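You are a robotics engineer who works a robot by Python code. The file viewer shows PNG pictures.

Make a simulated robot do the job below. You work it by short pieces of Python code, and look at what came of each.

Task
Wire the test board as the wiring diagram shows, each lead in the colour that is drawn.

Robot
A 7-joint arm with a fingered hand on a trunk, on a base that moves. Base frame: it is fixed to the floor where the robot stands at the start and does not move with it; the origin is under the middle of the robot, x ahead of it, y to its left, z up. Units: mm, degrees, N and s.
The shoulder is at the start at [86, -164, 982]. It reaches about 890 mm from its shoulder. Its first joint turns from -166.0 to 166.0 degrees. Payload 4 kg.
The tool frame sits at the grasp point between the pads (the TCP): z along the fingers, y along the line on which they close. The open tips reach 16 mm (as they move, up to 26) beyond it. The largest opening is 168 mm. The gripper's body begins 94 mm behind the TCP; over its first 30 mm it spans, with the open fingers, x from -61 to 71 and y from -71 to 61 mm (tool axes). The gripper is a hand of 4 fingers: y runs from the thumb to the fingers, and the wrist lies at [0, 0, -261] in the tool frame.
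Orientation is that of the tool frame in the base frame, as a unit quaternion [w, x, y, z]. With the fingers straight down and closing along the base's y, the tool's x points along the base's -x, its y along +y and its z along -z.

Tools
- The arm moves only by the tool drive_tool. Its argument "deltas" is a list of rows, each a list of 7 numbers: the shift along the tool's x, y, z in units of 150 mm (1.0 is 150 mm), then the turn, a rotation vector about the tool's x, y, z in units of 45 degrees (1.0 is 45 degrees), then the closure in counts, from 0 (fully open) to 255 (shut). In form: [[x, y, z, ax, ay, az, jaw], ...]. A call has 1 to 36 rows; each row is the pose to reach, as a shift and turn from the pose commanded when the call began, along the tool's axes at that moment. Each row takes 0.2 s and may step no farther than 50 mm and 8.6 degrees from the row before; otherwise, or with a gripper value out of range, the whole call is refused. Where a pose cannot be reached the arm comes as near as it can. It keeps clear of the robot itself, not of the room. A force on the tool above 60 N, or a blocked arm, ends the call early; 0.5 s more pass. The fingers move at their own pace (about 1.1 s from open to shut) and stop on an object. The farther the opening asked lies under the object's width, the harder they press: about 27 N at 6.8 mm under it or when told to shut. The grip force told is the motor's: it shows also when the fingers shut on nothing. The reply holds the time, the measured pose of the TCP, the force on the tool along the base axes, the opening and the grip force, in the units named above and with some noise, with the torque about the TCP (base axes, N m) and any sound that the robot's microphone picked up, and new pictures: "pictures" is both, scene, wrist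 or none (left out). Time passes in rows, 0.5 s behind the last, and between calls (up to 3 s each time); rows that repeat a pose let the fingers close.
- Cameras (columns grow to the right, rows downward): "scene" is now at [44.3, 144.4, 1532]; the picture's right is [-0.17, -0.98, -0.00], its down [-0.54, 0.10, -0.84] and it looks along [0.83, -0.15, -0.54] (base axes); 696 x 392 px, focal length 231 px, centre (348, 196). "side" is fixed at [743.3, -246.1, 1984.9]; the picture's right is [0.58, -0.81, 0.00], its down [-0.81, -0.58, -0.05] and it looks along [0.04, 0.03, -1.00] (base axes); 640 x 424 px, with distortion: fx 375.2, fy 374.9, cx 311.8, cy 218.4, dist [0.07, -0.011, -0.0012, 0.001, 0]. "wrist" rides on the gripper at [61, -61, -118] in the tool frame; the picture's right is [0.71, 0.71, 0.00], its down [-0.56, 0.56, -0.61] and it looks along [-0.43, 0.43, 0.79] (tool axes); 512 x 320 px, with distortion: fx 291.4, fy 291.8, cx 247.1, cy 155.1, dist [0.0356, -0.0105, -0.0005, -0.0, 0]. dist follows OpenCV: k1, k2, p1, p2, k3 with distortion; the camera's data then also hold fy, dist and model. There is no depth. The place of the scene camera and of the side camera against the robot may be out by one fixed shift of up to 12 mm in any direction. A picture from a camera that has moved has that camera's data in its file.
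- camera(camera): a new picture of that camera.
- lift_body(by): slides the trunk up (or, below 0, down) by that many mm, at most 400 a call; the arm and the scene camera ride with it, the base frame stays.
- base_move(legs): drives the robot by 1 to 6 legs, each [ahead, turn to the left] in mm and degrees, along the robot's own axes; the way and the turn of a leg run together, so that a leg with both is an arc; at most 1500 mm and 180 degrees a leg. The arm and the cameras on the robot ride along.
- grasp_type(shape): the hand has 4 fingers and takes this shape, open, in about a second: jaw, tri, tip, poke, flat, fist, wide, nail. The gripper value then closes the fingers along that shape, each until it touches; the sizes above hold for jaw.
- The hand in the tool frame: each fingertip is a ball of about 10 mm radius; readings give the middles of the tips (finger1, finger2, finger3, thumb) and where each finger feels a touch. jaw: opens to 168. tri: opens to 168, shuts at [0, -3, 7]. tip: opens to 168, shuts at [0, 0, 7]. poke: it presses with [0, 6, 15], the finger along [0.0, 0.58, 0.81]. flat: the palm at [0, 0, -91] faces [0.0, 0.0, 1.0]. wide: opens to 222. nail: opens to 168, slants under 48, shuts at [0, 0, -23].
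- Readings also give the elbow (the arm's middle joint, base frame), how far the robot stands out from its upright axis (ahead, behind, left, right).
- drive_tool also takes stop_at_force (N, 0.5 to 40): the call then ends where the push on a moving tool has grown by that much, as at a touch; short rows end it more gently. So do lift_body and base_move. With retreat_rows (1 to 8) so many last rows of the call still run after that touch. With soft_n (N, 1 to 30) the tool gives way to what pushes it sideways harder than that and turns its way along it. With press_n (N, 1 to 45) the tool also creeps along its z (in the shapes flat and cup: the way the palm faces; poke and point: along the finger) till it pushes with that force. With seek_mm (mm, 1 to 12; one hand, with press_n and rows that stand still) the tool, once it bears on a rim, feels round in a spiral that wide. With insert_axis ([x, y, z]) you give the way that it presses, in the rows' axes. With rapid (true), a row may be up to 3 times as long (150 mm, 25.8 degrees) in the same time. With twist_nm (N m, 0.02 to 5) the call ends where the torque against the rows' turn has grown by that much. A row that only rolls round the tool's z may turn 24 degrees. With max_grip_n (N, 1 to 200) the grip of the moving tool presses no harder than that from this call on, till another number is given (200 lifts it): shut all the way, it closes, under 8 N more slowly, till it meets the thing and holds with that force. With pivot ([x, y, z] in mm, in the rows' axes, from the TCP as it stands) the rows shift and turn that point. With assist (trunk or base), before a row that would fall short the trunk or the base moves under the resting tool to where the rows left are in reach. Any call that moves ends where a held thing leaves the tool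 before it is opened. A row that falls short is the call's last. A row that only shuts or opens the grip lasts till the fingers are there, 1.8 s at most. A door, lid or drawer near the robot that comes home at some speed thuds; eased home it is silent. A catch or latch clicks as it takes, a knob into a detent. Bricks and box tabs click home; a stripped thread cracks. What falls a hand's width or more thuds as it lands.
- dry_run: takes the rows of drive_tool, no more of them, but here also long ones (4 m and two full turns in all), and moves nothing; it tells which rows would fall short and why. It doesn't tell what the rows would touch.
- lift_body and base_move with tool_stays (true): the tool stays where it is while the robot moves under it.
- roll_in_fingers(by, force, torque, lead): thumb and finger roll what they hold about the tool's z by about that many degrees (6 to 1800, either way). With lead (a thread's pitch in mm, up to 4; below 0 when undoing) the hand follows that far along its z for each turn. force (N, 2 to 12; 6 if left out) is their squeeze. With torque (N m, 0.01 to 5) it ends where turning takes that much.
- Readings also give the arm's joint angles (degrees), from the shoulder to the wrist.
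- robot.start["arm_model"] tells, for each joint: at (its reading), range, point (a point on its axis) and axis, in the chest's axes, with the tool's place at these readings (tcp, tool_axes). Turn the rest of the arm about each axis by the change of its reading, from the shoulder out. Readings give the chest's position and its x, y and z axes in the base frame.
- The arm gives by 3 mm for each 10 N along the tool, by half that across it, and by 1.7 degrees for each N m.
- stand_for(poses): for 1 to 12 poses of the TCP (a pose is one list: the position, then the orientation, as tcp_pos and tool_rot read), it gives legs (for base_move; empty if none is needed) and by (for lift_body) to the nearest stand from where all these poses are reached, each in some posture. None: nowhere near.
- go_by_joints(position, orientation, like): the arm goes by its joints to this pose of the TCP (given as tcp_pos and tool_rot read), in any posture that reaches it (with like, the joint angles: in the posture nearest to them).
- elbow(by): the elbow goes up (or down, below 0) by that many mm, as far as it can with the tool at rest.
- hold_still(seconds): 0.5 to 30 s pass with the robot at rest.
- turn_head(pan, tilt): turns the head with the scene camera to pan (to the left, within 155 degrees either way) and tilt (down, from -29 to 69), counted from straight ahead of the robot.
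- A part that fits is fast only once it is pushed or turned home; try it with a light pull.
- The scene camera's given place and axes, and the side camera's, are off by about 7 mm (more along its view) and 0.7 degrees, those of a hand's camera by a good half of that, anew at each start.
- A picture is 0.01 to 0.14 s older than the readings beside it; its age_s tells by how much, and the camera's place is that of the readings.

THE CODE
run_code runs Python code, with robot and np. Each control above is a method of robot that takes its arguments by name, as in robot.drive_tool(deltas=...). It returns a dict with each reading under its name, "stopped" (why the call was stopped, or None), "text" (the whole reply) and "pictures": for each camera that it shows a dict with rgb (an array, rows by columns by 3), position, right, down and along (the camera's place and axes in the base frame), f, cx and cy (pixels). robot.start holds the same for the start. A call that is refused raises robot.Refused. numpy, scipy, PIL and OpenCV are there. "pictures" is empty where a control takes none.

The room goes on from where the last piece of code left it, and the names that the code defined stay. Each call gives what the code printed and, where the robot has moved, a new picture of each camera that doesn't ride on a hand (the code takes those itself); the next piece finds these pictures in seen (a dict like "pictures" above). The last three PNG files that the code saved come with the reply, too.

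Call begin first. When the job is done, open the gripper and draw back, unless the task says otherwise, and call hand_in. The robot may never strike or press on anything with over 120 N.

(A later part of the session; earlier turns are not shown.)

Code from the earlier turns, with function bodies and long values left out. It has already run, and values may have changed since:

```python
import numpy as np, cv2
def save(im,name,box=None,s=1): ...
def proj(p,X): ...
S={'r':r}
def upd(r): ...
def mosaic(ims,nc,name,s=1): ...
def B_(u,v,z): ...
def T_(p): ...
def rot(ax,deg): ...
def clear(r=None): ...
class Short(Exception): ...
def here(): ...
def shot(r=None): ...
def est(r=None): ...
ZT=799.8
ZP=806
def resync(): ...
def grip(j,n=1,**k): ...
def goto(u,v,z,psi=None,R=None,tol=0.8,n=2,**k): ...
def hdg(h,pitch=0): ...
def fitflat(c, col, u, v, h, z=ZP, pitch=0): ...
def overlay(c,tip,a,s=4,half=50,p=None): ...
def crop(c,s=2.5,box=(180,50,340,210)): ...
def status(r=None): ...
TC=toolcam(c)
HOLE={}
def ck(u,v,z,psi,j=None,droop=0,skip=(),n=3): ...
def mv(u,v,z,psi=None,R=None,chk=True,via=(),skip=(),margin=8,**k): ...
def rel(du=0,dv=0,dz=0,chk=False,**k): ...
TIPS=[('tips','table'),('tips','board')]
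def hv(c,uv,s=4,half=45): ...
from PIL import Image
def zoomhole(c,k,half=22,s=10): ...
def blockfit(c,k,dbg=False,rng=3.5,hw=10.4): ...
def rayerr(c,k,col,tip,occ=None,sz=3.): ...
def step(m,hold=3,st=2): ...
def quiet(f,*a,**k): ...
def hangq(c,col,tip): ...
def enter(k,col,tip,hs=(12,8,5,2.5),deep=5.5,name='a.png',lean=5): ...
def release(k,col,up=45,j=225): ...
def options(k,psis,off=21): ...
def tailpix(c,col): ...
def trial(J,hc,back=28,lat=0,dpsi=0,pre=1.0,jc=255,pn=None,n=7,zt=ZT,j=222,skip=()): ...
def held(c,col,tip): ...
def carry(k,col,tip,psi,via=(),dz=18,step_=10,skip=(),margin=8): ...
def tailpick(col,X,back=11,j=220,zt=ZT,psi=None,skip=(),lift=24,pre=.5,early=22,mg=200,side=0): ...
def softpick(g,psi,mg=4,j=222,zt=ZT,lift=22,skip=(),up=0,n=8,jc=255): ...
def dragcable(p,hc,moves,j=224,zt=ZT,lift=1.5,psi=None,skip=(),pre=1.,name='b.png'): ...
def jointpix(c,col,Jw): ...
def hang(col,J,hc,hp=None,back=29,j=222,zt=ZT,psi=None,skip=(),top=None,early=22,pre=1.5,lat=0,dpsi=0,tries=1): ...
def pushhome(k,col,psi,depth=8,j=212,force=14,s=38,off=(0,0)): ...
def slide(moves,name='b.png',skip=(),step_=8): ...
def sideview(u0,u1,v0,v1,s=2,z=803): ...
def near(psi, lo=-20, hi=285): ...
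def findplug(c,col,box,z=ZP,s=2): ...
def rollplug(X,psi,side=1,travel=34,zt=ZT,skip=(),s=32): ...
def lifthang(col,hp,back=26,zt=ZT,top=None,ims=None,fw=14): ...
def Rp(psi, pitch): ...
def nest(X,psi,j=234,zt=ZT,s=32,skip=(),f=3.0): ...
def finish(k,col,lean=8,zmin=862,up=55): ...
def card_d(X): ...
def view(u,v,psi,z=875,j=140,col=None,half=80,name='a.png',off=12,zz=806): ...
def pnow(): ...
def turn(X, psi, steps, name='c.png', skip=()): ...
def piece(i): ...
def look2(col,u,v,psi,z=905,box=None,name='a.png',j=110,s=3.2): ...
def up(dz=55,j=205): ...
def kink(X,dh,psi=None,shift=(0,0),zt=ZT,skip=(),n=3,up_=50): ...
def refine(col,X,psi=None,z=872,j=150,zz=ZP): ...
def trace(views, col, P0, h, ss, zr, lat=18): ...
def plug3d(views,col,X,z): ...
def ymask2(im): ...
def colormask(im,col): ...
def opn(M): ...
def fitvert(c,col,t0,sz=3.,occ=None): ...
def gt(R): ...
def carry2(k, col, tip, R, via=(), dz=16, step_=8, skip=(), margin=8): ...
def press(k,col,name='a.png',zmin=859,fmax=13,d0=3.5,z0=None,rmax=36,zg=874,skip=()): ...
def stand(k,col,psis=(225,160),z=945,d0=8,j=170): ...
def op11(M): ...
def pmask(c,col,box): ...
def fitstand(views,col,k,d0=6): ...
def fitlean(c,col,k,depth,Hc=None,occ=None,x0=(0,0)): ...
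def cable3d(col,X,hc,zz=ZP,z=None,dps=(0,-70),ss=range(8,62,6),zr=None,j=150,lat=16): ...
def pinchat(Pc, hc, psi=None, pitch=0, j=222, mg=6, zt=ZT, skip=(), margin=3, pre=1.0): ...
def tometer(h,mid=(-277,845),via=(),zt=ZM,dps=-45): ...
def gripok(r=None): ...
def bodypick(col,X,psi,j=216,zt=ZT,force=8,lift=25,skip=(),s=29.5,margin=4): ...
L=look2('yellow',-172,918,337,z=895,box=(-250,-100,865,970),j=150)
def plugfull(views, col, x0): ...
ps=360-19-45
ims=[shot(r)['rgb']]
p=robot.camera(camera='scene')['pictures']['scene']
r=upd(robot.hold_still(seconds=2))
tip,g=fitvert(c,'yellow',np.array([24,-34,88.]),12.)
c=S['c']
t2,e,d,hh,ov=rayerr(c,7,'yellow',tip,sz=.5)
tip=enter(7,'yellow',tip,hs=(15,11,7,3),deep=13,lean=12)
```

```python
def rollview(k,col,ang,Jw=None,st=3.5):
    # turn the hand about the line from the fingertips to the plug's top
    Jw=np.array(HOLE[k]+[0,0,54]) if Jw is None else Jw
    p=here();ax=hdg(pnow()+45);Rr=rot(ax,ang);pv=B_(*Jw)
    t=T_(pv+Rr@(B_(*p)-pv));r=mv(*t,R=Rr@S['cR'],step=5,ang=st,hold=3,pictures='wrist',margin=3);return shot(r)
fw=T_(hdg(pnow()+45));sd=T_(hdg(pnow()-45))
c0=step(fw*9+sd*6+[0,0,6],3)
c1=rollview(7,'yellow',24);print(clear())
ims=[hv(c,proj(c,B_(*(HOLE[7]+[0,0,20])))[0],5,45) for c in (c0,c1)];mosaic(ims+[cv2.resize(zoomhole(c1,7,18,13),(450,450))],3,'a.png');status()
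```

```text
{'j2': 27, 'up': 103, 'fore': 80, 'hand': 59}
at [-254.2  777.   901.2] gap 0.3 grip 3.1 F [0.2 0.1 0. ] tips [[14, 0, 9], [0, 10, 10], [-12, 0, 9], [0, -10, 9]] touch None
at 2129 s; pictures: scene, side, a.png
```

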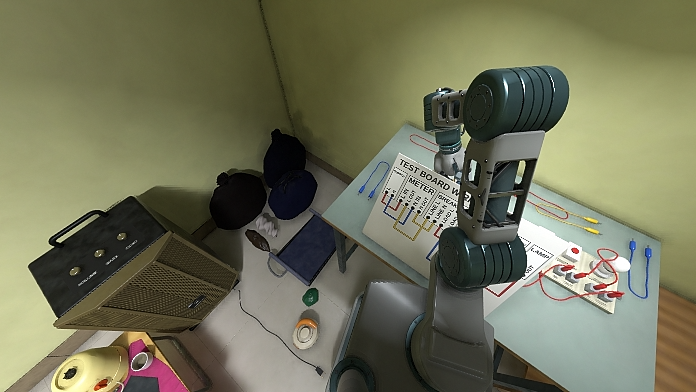

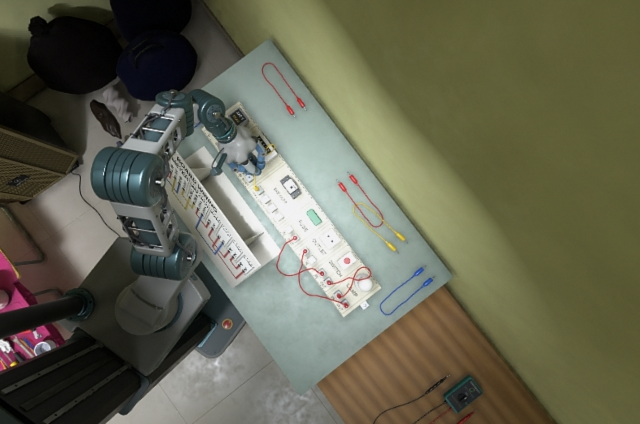

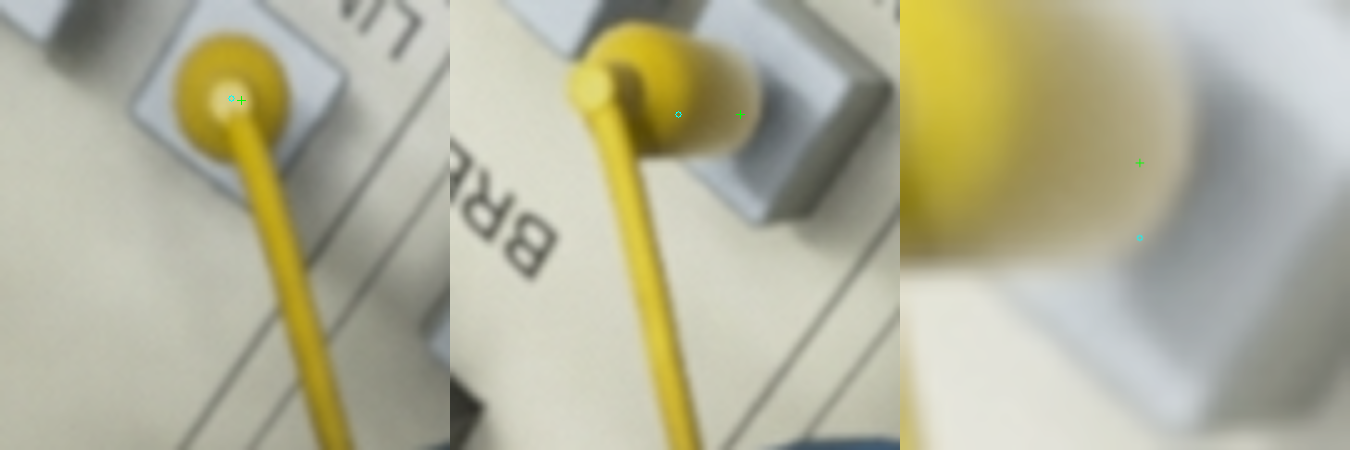

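```python
c2=rollview(7,'yellow',-24);c3=rollview(7,'yellow',-20)
for cc in ([c1],[c3],[c0,c1,c2,c3]): x,t,a=fitstand(cc,'yellow',7,4)
ims=[hv(c,proj(c,B_(*(HOLE[7]+[0,0,20])))[0],5,45) for c in (c2,c3)];mosaic(ims+[cv2.resize(zoomhole(c3,7,18,13),(450,450))],3,'a.png')
c=rollview(7,'yellow',20);status()
```

```text
socket 7 lean at top u,v; depth; shift [ -7.6  -7.8 -10.3   0.4  -0.1] 3.7
socket 7 lean at top u,v; depth; shift [ 0.8  1.7 -3.8 -0.2 -0.2] 9.7
socket 7 lean at top u,v; depth; shift [-2.7 -1.8  5.4  0.4 -0.1] 49.2
at [-249.3  781.6  910.5] gap 0.3 grip 2.8 F [ 0.2 -0.1  0. ] tips [[14, 0, 9], [0, 12, 9], [-12, 0, 9], [0, -10, 9]] touch None
at 2135 s; pictures: scene, side, a.png
```

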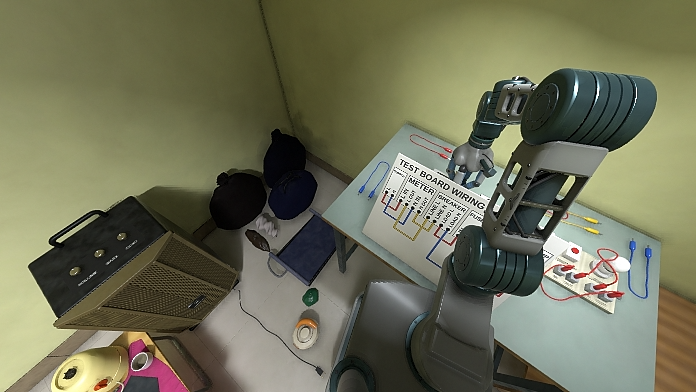

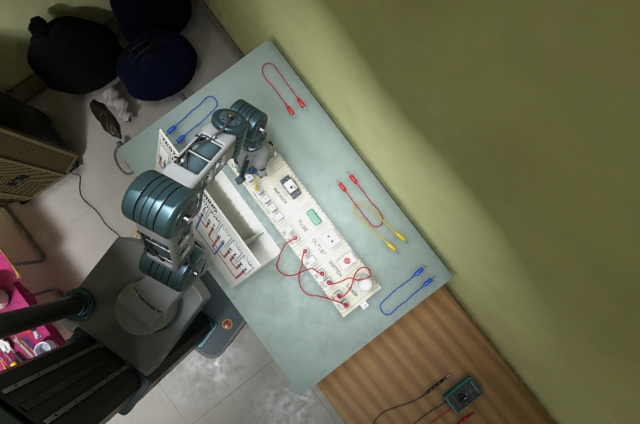

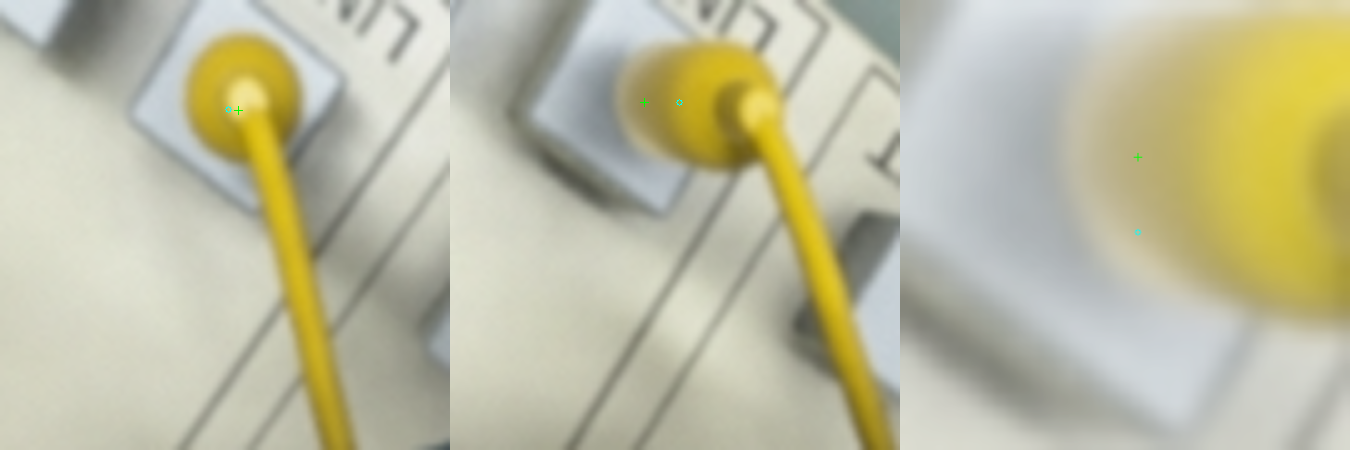

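```python
c=step([0,0,-7],2);ims=[crop(c,2,(140,0,340,200))]
for j in (240,228,212):
    r=grip(j,3,max_grip_n=200,pictures='wrist');c=shot(r);ims.append(crop(c,2,(140,0,340,200)));print(j,fitlean(c,'yellow',7,5)[0])
mosaic(ims,4,'a.png',.9)
```

```text
240 [-7.5 -1.5]
228 [-9.3 -2.2]
212 [-9.2 -2.4]
at 2140 s; pictures: scene, side, a.png
```

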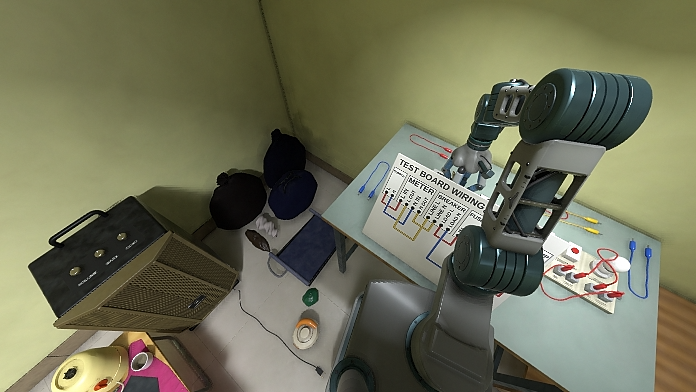

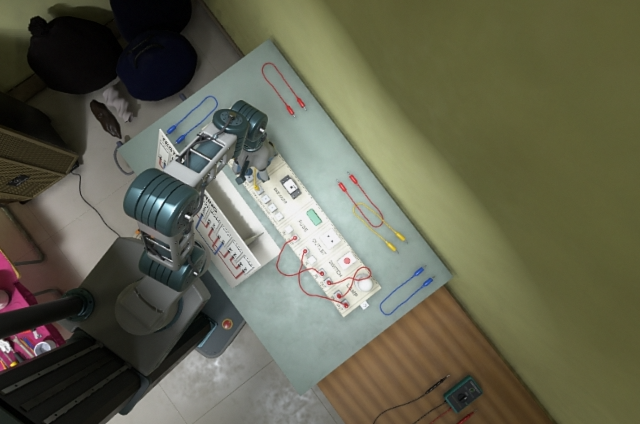

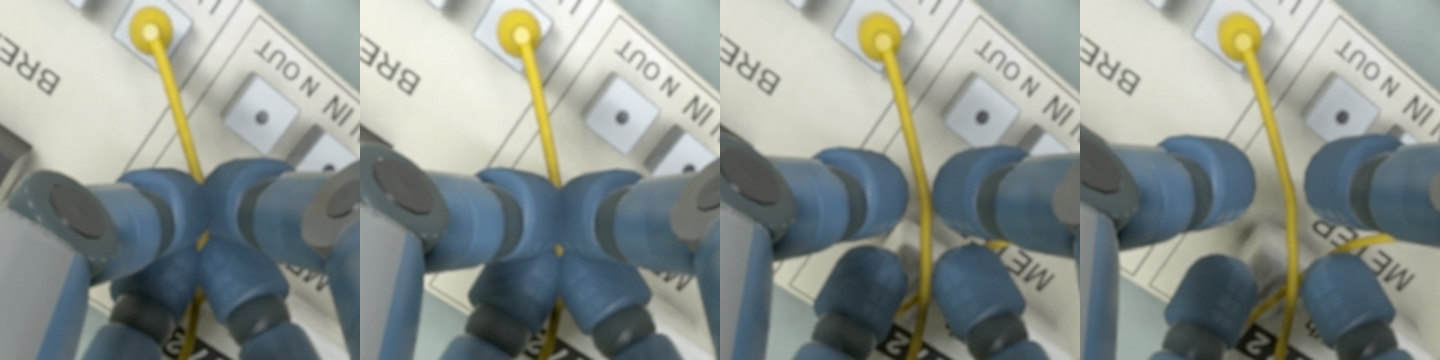

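```python
r=rel(dz=42,step=5,hold=1,stop_at_force=3);resync()
x=stand(7,'yellow',(270,340),z=950,d0=4)
for ps in (260,270,350): print(ps,ck(*HOLE[7][:2],915,ps,208,n=2),ck(*HOLE[7][:2],865,ps,208,n=2))
```

```text
socket 7 lean at top u,v; depth; shift [-5.  -0.5 -1.2  0.6 -0.4] 17.9
260 [(5.6, 'cam', 'card'), (44.4, 'f3tip', 'breaker')] [(10.0, 'thumbtip', 'blocks'), (17.1, 'f3', 'breaker')]
270 [(14.4, 'cam', 'card'), (44.9, 'f3tip', 'breaker')] [(10.0, 'thumbtip', 'blocks'), (18.5, 'f3', 'breaker')]
350 [(31.9, 'palm', 'card'), (44.4, 'thumbtip', 'breaker')] [(10.0, 'f1tip', 'blocks'), (17.1, 'thumb', 'breaker')]
at 2147 s; pictures: scene, side, b.png
```

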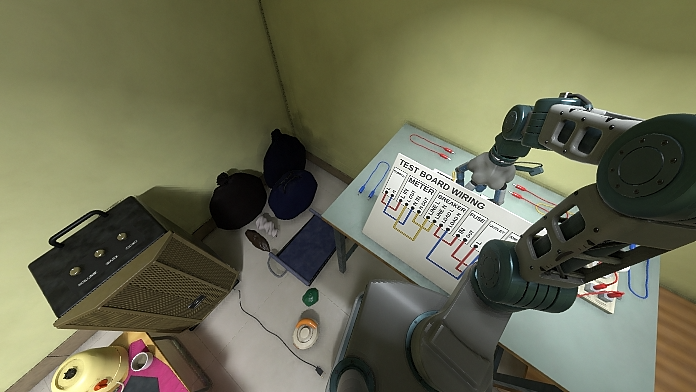

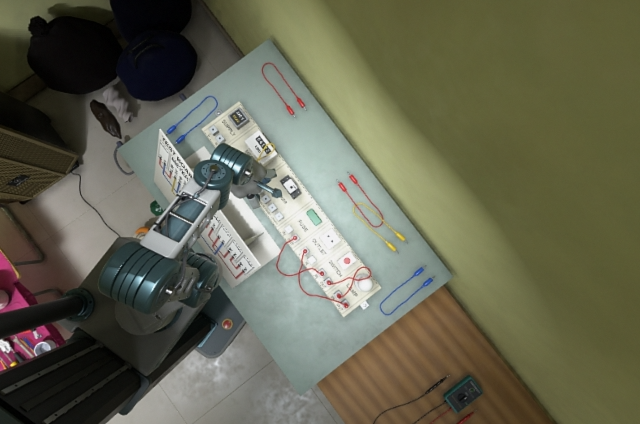

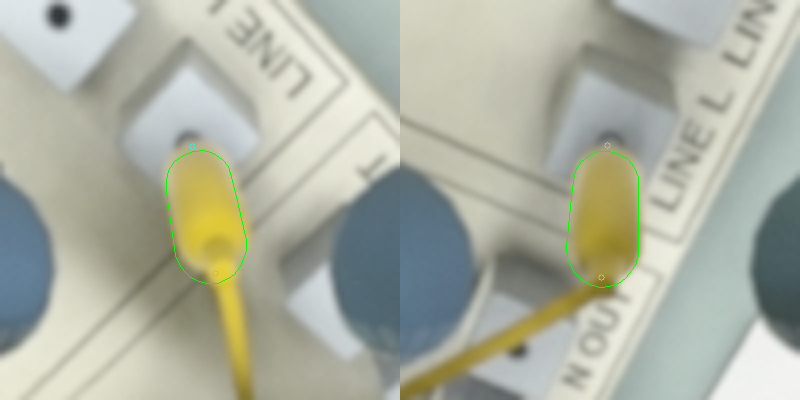

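```python
snap=pushhome(7,'yellow',270,3,off=(-.3,-.4),s=37,j=205)
x=stand(7,'yellow',(275,335),z=950,d0=14)
r=mv(-270,800,1000,300,j=100,hold=2,pictures='wrist');save(shot(r)['rgb'],'a.png',s=2)
```

```text
at [-201.9  744.9  878.1] gap 4.9 grip 13.2 F [ 0.1 -0.   0.1] tips [[10, 0, 5], [0, 16, 7], [-14, 1, 7], [0, -11, 7]] touch [[5.2, -0.3, 5.5], [-2.9, 9.5, 7.7], [-7.5, 2.2, 6.9], [-0.3, -4.5, 6.6]] 
z877 F1.6 | z876 F4.3 | z873 F3.3 | z871 F5.4 | z871 F9.1 | z870 F11.0 | z867 F9.2 | z866 F9.3 SNAP | z865 F11.7 | z865 F16.8
up at [-201.3  745.5  923.7] None
socket 7 lean at top u,v; depth; shift [-1.5  1.1 14.1  0.1  0. ] 11.3
at 2179 s; pictures: scene, side, b.png, a.png
```

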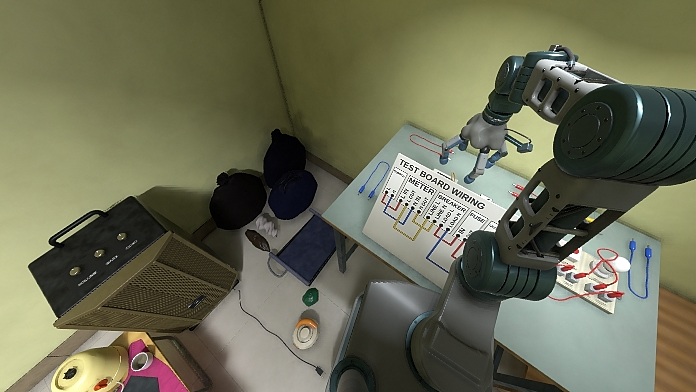

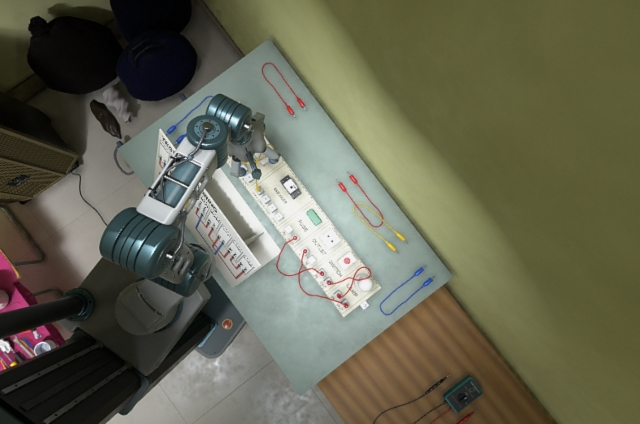

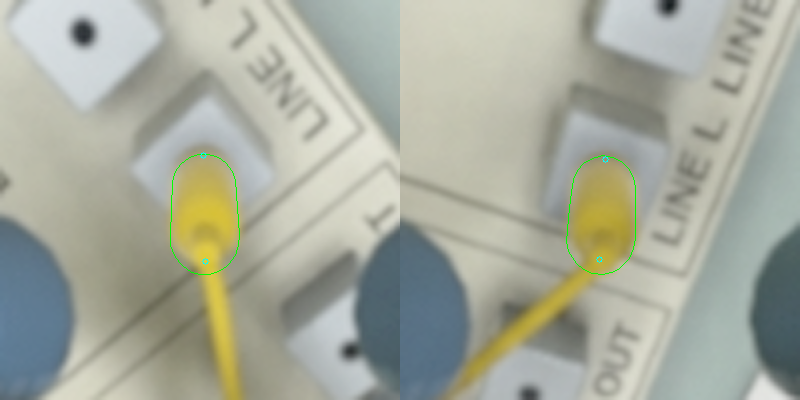

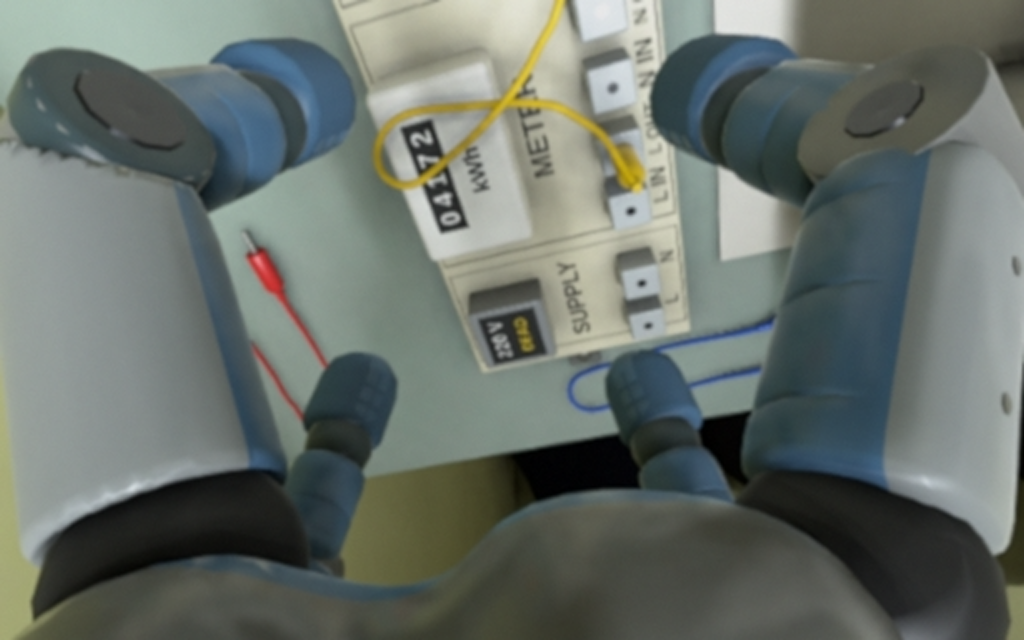

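```python
for w in [(-350,790,990,300),(-430,780,975,290),(-500,760,950,280)]:
    r=mv(*w,step=20,j=150,hold=1,pictures='wrist');print(w,clear(),np.round(r['joint angles']))
    if min(clear().values())<15: break
c=shot(r);save(c['rgb'],'a.png',s=2)
Image.fromarray(sideview(-620,-300,560,1070,1.8)).save('b.png')
```

```text
(-350, 790, 990, 300) {'j2': 21, 'up': 97, 'fore': 173, 'hand': 78} [  4. -23.  12. 104.   1.  64. -85.]
(-430, 780, 975, 290) {'j2': 27, 'up': 103, 'fore': 156, 'hand': 68} [ -5. -21.  20.  96.   1.  63. -68.]
(-500, 760, 950, 280) {'j2': 35, 'up': 111, 'fore': 130, 'hand': 71} [-12. -19.  29.  89.   1.  62. -52.]
at 2183 s; pictures: scene, side, a.png, b.png
```

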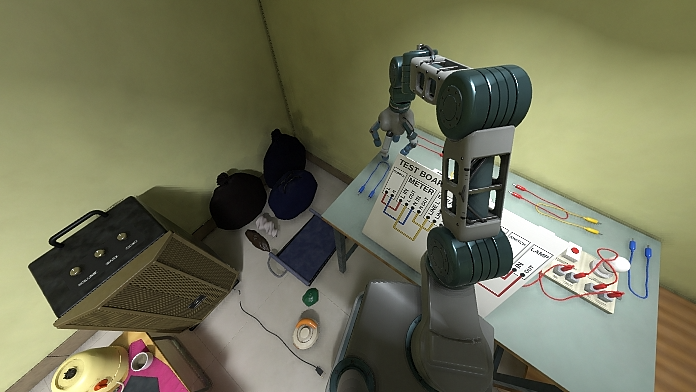

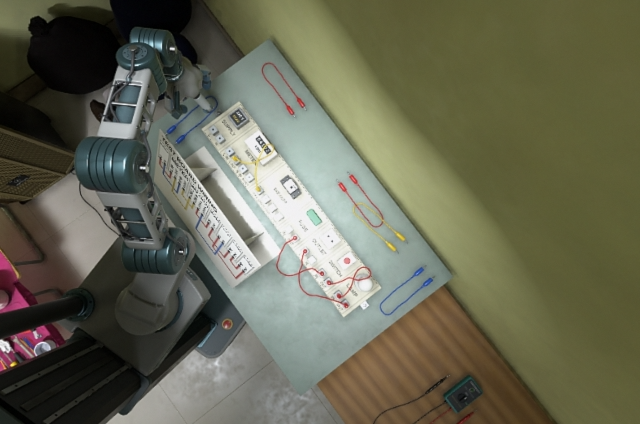

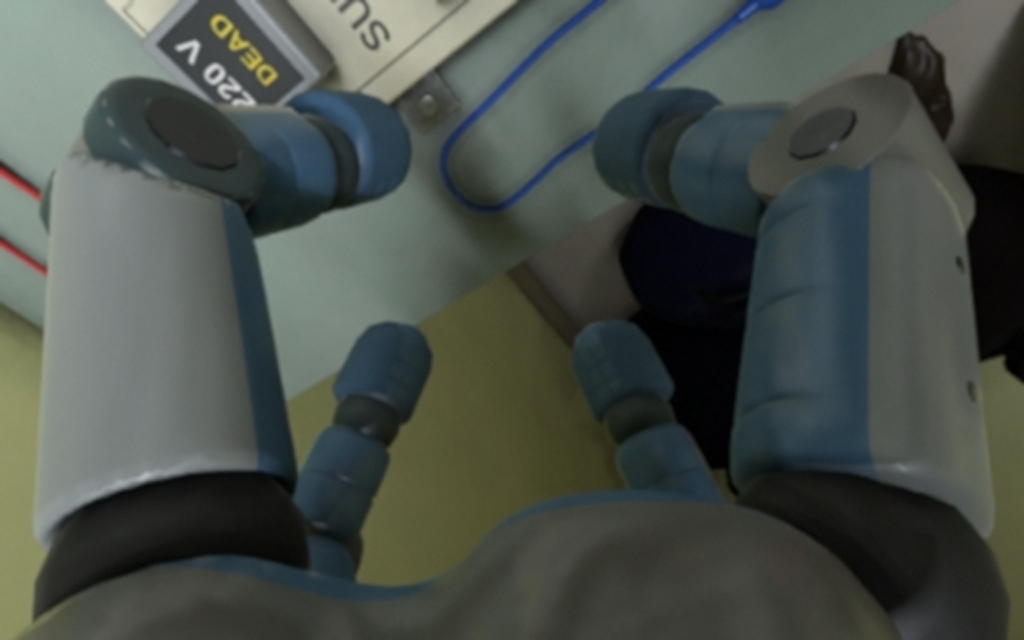

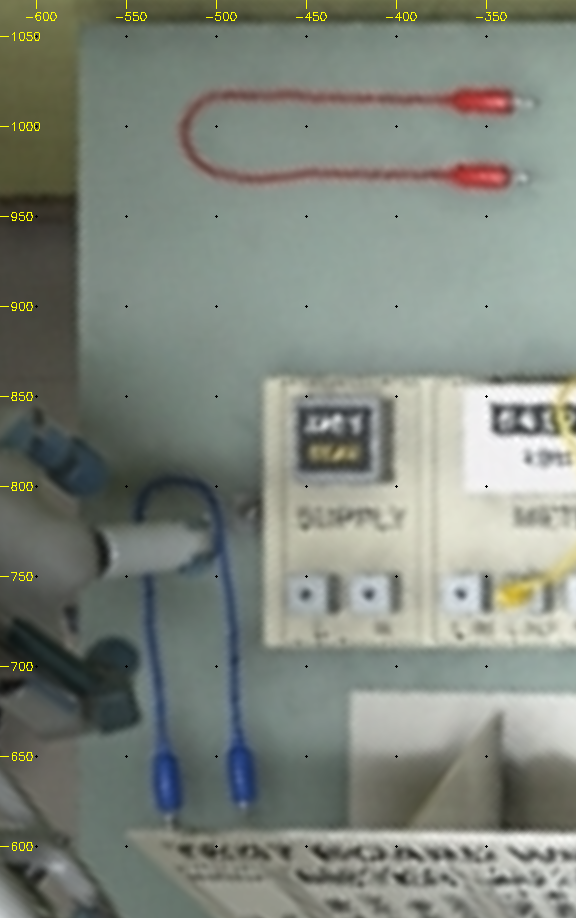

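```python
r=mv(-530,700,920,240,step=15,j=170);print(clear())
r=mv(-525,655,885,225,step=15,j=170,hold=2,pictures='wrist');c=shot(r);print(clear())
def bm(im):
    f=im.astype(np.float32)+6;return (f[...,2]-f[...,1])/f.sum(2)
mosaic([c['rgb'],np.repeat((colormask(c['rgb'],'blue')*255).astype(np.uint8)[...,None],3,2)],2,'a.png',1.5)
L=findplug(c,'blue',(-570,-450,600,700));print(L)
for X in L:
    uv=proj(c,B_(X[0],X[1],ZP))[0].astype(int);print(c['rgb'][uv[1],uv[0]-10:uv[0]+11:2].tolist())
print('finger',c['rgb'][85,190],c['rgb'][85,310],bm(c['rgb'])[85,190],bm(c['rgb'])[85,310])
```

```text
Traceback (most recent call last):
  File "code277", line 1, in <module>
    r=mv(-530,700,920,240,step=15,j=170);print(clear())
  File "code67", line 69, in mv
    if w[0]<0: raise Short('would touch: '+str(w))
               ^^^^^^^^^^^^^^^^^^^^^^^^^^^^^^^^^^^
Short: would touch: (-2.0999999999999996, 'cam', 'card', array([-510.,  740.,  940.]))
at 2183 s; pictures: none, as the robot has not moved
```

```python
r=mv(-535,785,945,215,step=15,j=170);print(clear())
r=mv(-530,700,915,215,step=15);print(clear())
r=mv(-525,655,885,222,step=15,j=170,hold=2,pictures='wrist');c=shot(r);print(clear())
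def bm(im):
    f=im.astype(np.float32)+6;return (f[...,2]-f[...,1])/f.sum(2)
mosaic([c['rgb'],np.repeat((colormask(c['rgb'],'blue')*255).astype(np.uint8)[...,None],3,2)],2,'a.png',1.5)
L=findplug(c,'blue',(-570,-450,600,700));print(L)
for X in L:
    uv=proj(c,B_(X[0],X[1],ZP))[0].astype(int);print(c['rgb'][uv[1],uv[0]-10:uv[0]+11:2].tolist())
print('finger',c['rgb'][85,190],c['rgb'][85,310],bm(c['rgb'])[85,190],bm(c['rgb'])[85,310])
```

```text
{'j2': 49, 'up': 119, 'fore': 131, 'hand': 111}
{'j2': 54, 'up': 130, 'fore': 100, 'hand': 54}
{'j2': 56, 'up': 132, 'fore': 74, 'hand': 39}
[array([-528.5,  638.2,  276.5])]
[[54, 62, 67], [38, 51, 76], [26, 46, 87], [23, 44, 89], [26, 47, 92], [34, 53, 97], [28, 48, 93], [22, 45, 90], [20, 42, 85], [19, 38, 70], [22, 32, 45]]
finger [17 23 19] [26 33 34] -0.051948052 0.009009009
at 2188 s; pictures: scene, side, a.png
```

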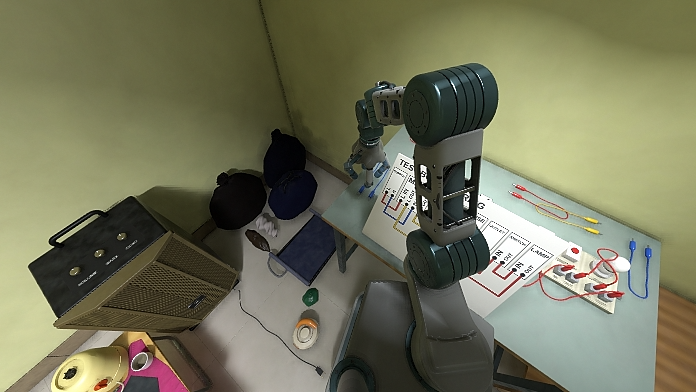

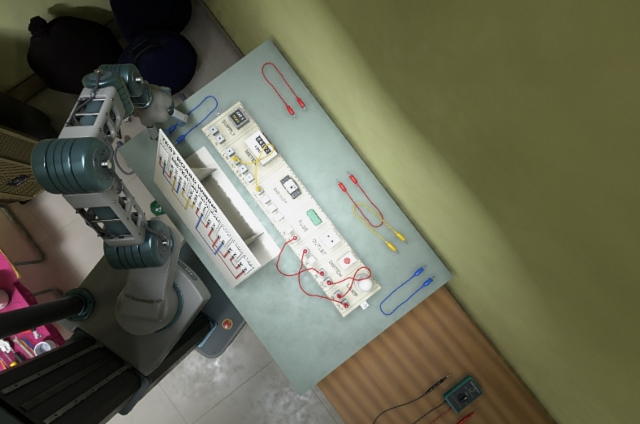

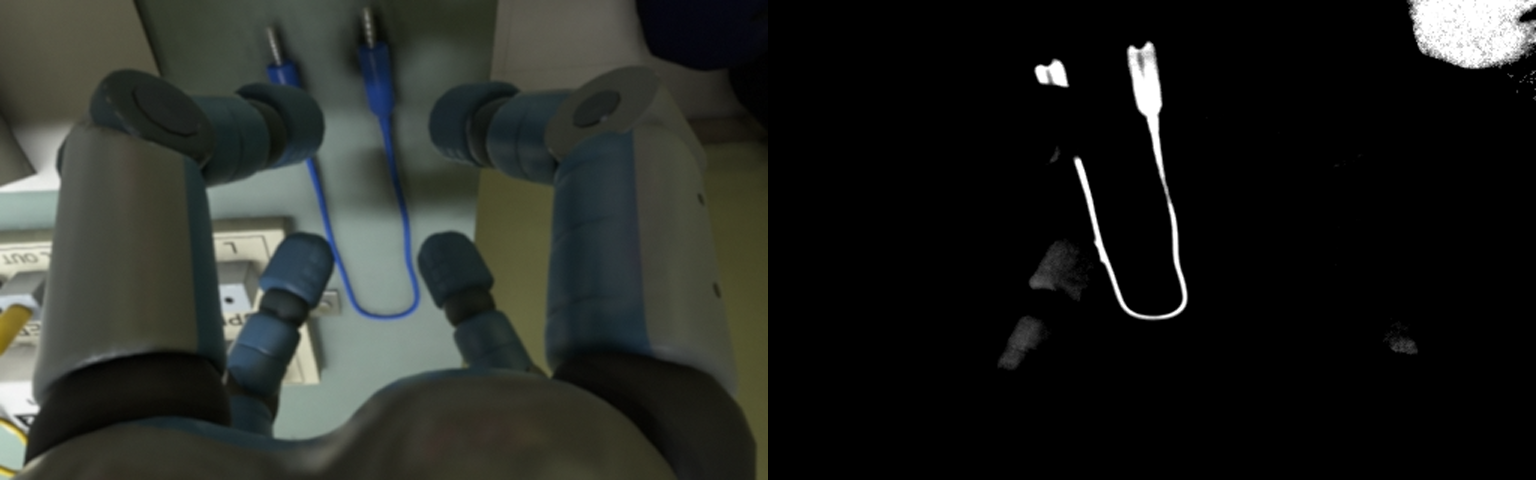

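```python
def gripok(r=None):
    r=r or S['r'];t=r.get('touch')
    if not t or sum(x is not None for x in t)<4: return False
    z=[x[2] for x in t];return max(z)-min(z)<3.2 and r['finger_gap']>14
def bodypick(col,X,psi,j=222,zt=ZT,force=8,lift=22,skip=(),s=31,margin=4,tries=4):
    X=np.array(X,float);sk=TIPS+list(skip);dps=psi-X[2]
    g=X[:2]-(s-30)*T_(hdg(X[2]))[:2]
    if np.hypot(*(here()[:2]-g))>12 or here()[2]>zt+60: r=mv(g[0],g[1],max(zt+50,min(here()[2],zt+80)),psi,j=200,step=20,skip=sk,margin=margin)
    for i in range(tries):
        r=goto(g[0],g[1],zt+35,X[2]+dps,j=200,step=10,hold=2,skip=sk,margin=margin,tol=.7,pictures='wrist');c=shot()
        x,q=fitflat(c,col,*X,zt+6.2)
        if q>.8 and np.hypot(*(x[:2]-X[:2]))<9: X=x;g=X[:2]-(s-30)*T_(hdg(X[2]))[:2]
        else: print('no refit',x,q)
        goto(g[0],g[1],zt+31,X[2]+dps,j=j,step=5,hold=2,chk=False,tol=.6)
        w=ck(g[0],g[1],zt+18,X[2]+dps,j,skip=sk,n=1)[0];assert w[0]>-1.5,w
        r=quiet(rel,dz=-16,step=3,stop_at_force=2.5);z=est()[2]
        if z>zt+22.5: status();raise Short('early')
        r=grip(255,6,max_grip_n=force);ft=r['fingertips'];print('shut z%.1f'%est()[2],np.round(ft).astype(int).tolist(),r['finger_gap'],T_(r['force'])[2].round(1))
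        try:
            quiet(rel,dz=6,step=3);r=quiet(rel,dz=7,step=6,hold=5)
            if gripok(r): break
        except Short: r=S['r']
        print('poor grip at s',s,r.get('touch'));ft=r['fingertips']
        d=np.hypot(*ft[0][:2])+np.hypot(*ft[3][:2])-np.hypot(*ft[1][:2])-np.hypot(*ft[2][:2]);s-=np.sign(d)*(abs(d)>2)*(1 if dps%360>270 else 0)
        resync();r=quiet(mv,*here()[:2],zt+20,chk=False,step=3,stop_at_force=2);grip(j-12,3,max_grip_n=200);resync()
    else: raise Short('no good grip')
    r=rel(dz=lift-13,step=6,pictures='wrist',hold=1);print('held: gap',r['finger_gap'],[x and x[2] for x in r['touch']]);S['X']=X;return shot(r)
X=L[0];c=bodypick('blue',X,X[2]-45);save(c['rgb'],'a.png',s=1.6);print(clear())
```

```text
shut z818.3 [[17, 0, 6], [0, 17, 6], [-17, 0, 7], [0, -18, 5]] 20.9 0.4
held: gap 20.4 [8.8, 9.2, 8.5, 8.0]
{'j2': 56, 'up': 132, 'fore': 52, 'hand': 40}
at 2201 s; pictures: scene, side, a.png
```

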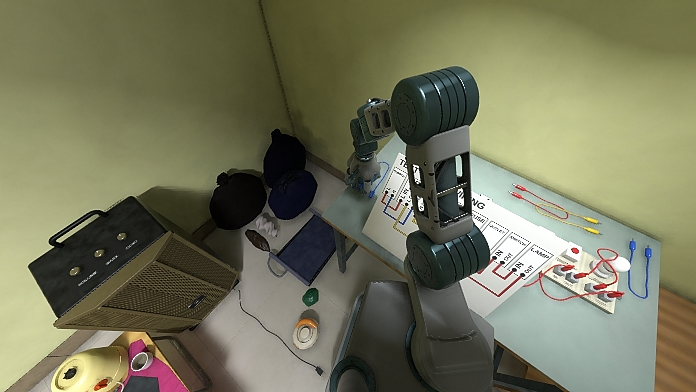

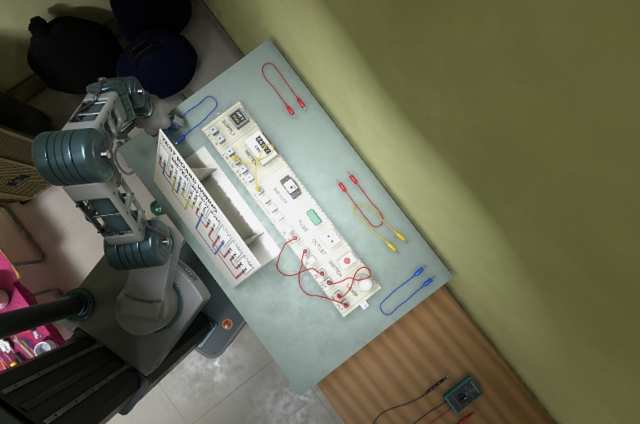

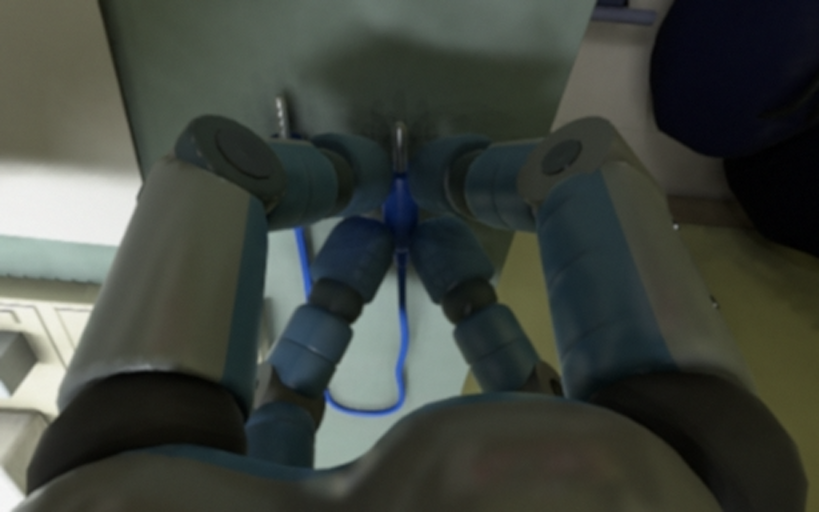

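```python
ims=[];ps=pnow()
for w in [(-520,700,860,ps),(-505,765,885,ps+5),(-450,812,895,ps+25),(-415,826,890,ps+40)]:
    r=mv(*w,step=10,ang=5,hold=1,pictures='wrist',skip=TIPS);ims.append(shot(r)['rgb'])
status();mosaic(ims,2,'a.png',1.2)
p=robot.camera(camera='scene')['pictures']['scene'];save(p['rgb'],'b.png',(340,110,460,210),7)
```

```text
at [-413.6  826.3  889.8] gap 20.0 grip 5.5 F [ 0.5 -0.2 -0.9] tips [[16, 0, 6], [0, 17, 6], [-16, 0, 5], [0, -16, 6]] touch [[12.2, -5.1, 8.7], [-4.5, 11.8, 9.2], [-10.6, 5.2, 8.8], [5.6, -12.4, 8.7]]
at 2209 s; pictures: scene, side, a.png, b.png
```

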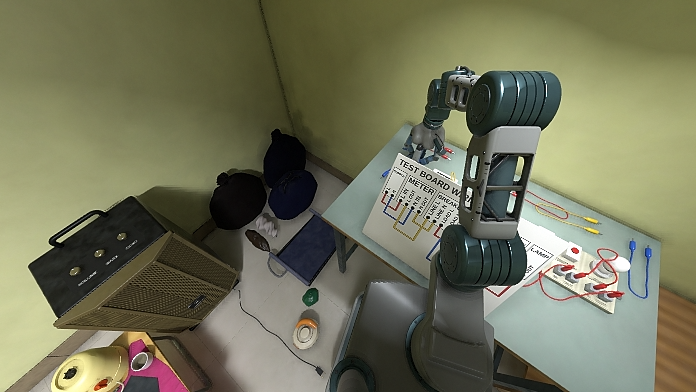

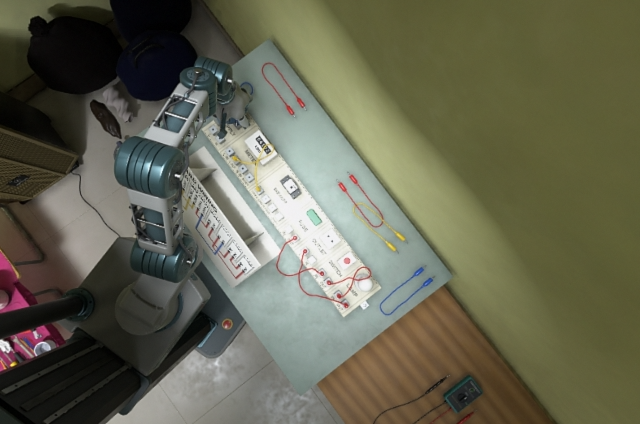

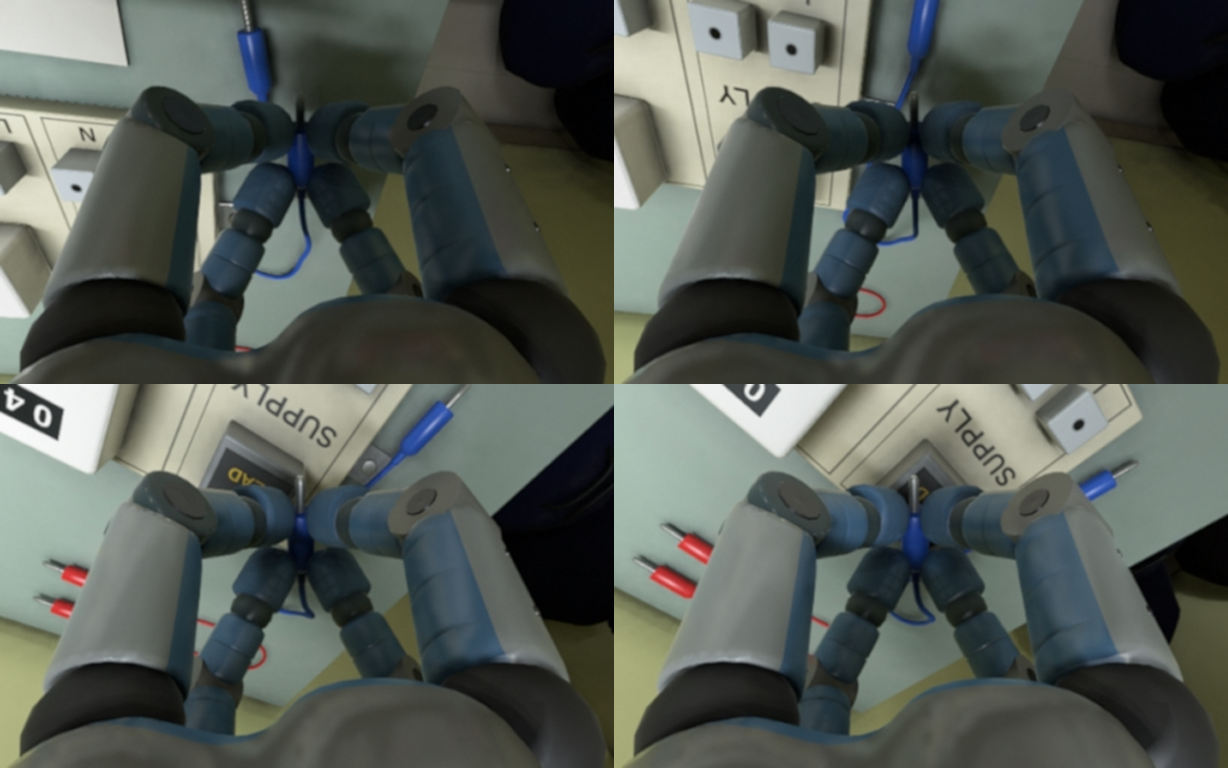

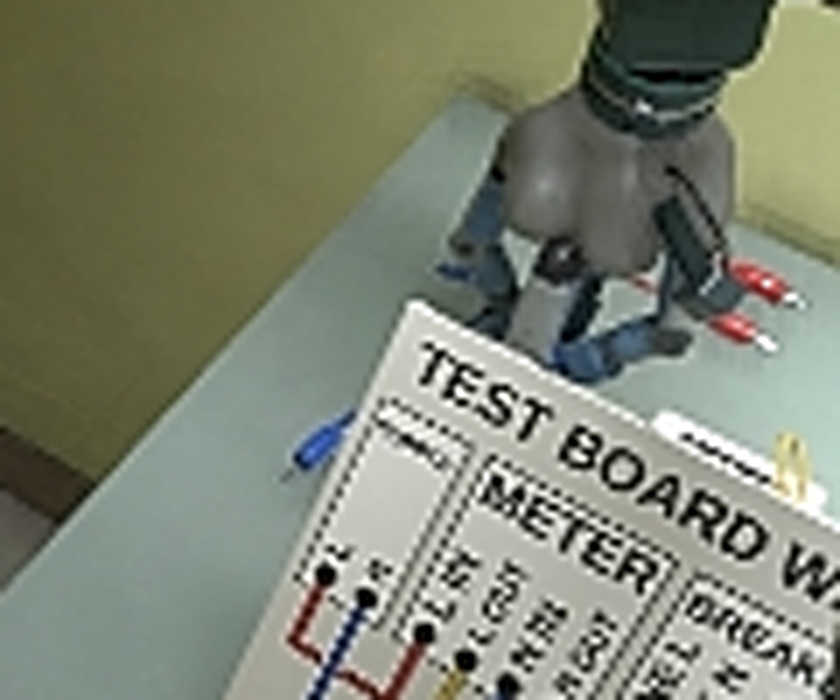

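```python
def setdown(g,zt,j=214,name='c.png'):
    r=goto(g[0],g[1],zt+27,step=6,chk=False);r=quiet(mv,g[0],g[1],zt+10,chk=False,step=3,stop_at_force=1.5,pictures='wrist');print('set down at',est(),bool(r['stopped']));ims=[shot(r)['rgb']]
    r=grip(j,4,max_grip_n=200,pictures='wrist');ims.append(shot(r)['rgb']);r=rel(dz=45,step=6,hold=2,pictures='wrist');resync();ims.append(shot(r)['rgb'])
    mosaic(ims,len(ims),name,.9)
setdown((-426,834),844)
```

```text
set down at [-423.8  834.8  860.3] True
at 2217 s; pictures: scene, side, c.png
```

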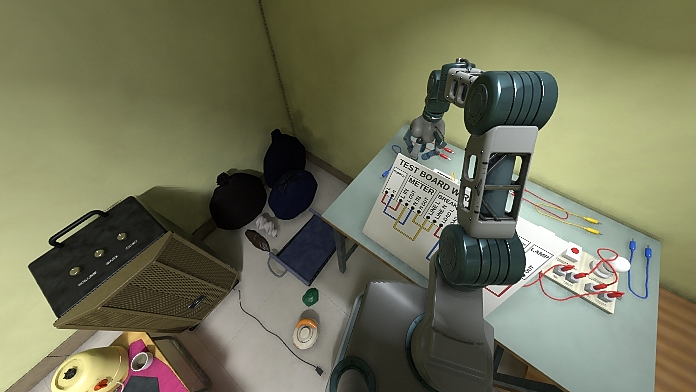

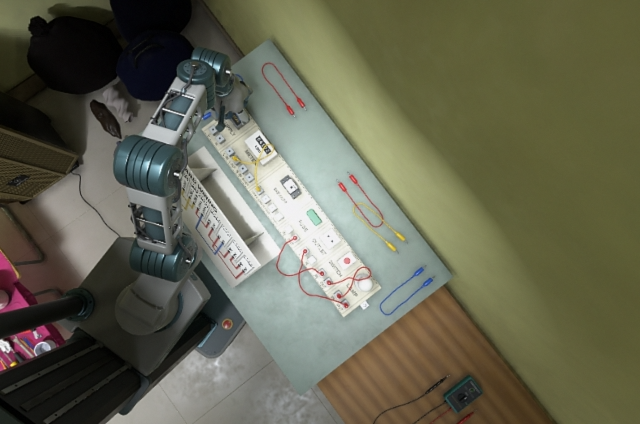

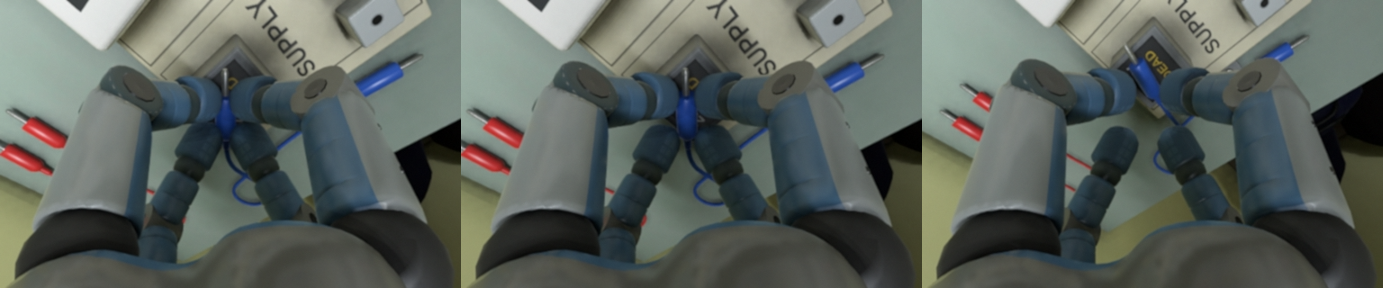

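```python
def twoviews(m,z,psis,j=130,name='a.png'):
    vs=[]
    for ps in psis:
        p=np.array(m[:2])+6*T_(hdg(ps+45))[:2];r=mv(p[0],p[1],z,ps,j=j,hold=2,step=22,pictures='wrist');vs.append(shot(r))
    mosaic([c['rgb'] for c in vs],len(vs),name,1.5 if len(vs)<3 else 1);S['vs']=vs;return vs
vs=twoviews((-450,850),925,(300,225))
x,J=plugfull(vs,'blue',[-415,842,850,-15,0])
P=trace(vs,'blue',J,x[3],range(6,90,8),(805,875),24);print(np.round(P,1))
```

```text
plug [-422.5  833.   846.3  -13.1   -6.1] joint [-448.6  839.1  843.5] tip [-393.4  826.2  849.5] 8.1
[[-454.4  840.7  842.6    0.7]
 [-462.3  842.1  840.9    0.7]
 [-470.2  843.4  838.7    0.7]
 [-478.2  844.2  837.2    0.7]
 [-485.9  846.7  831.7    0.7]
 [-495.2  842.1  820.4    0.5]
 [-498.5  862.8  863.5    0.4]
 [-505.4  868.7  817.1    0.4]
 [-511.9  876.1  858.3    0.4]
 [-519.1  880.1  850.9    0.4]
 [-526.9  882.1  843.6    0.1]]
at 2221 s; pictures: scene, side, a.png
```

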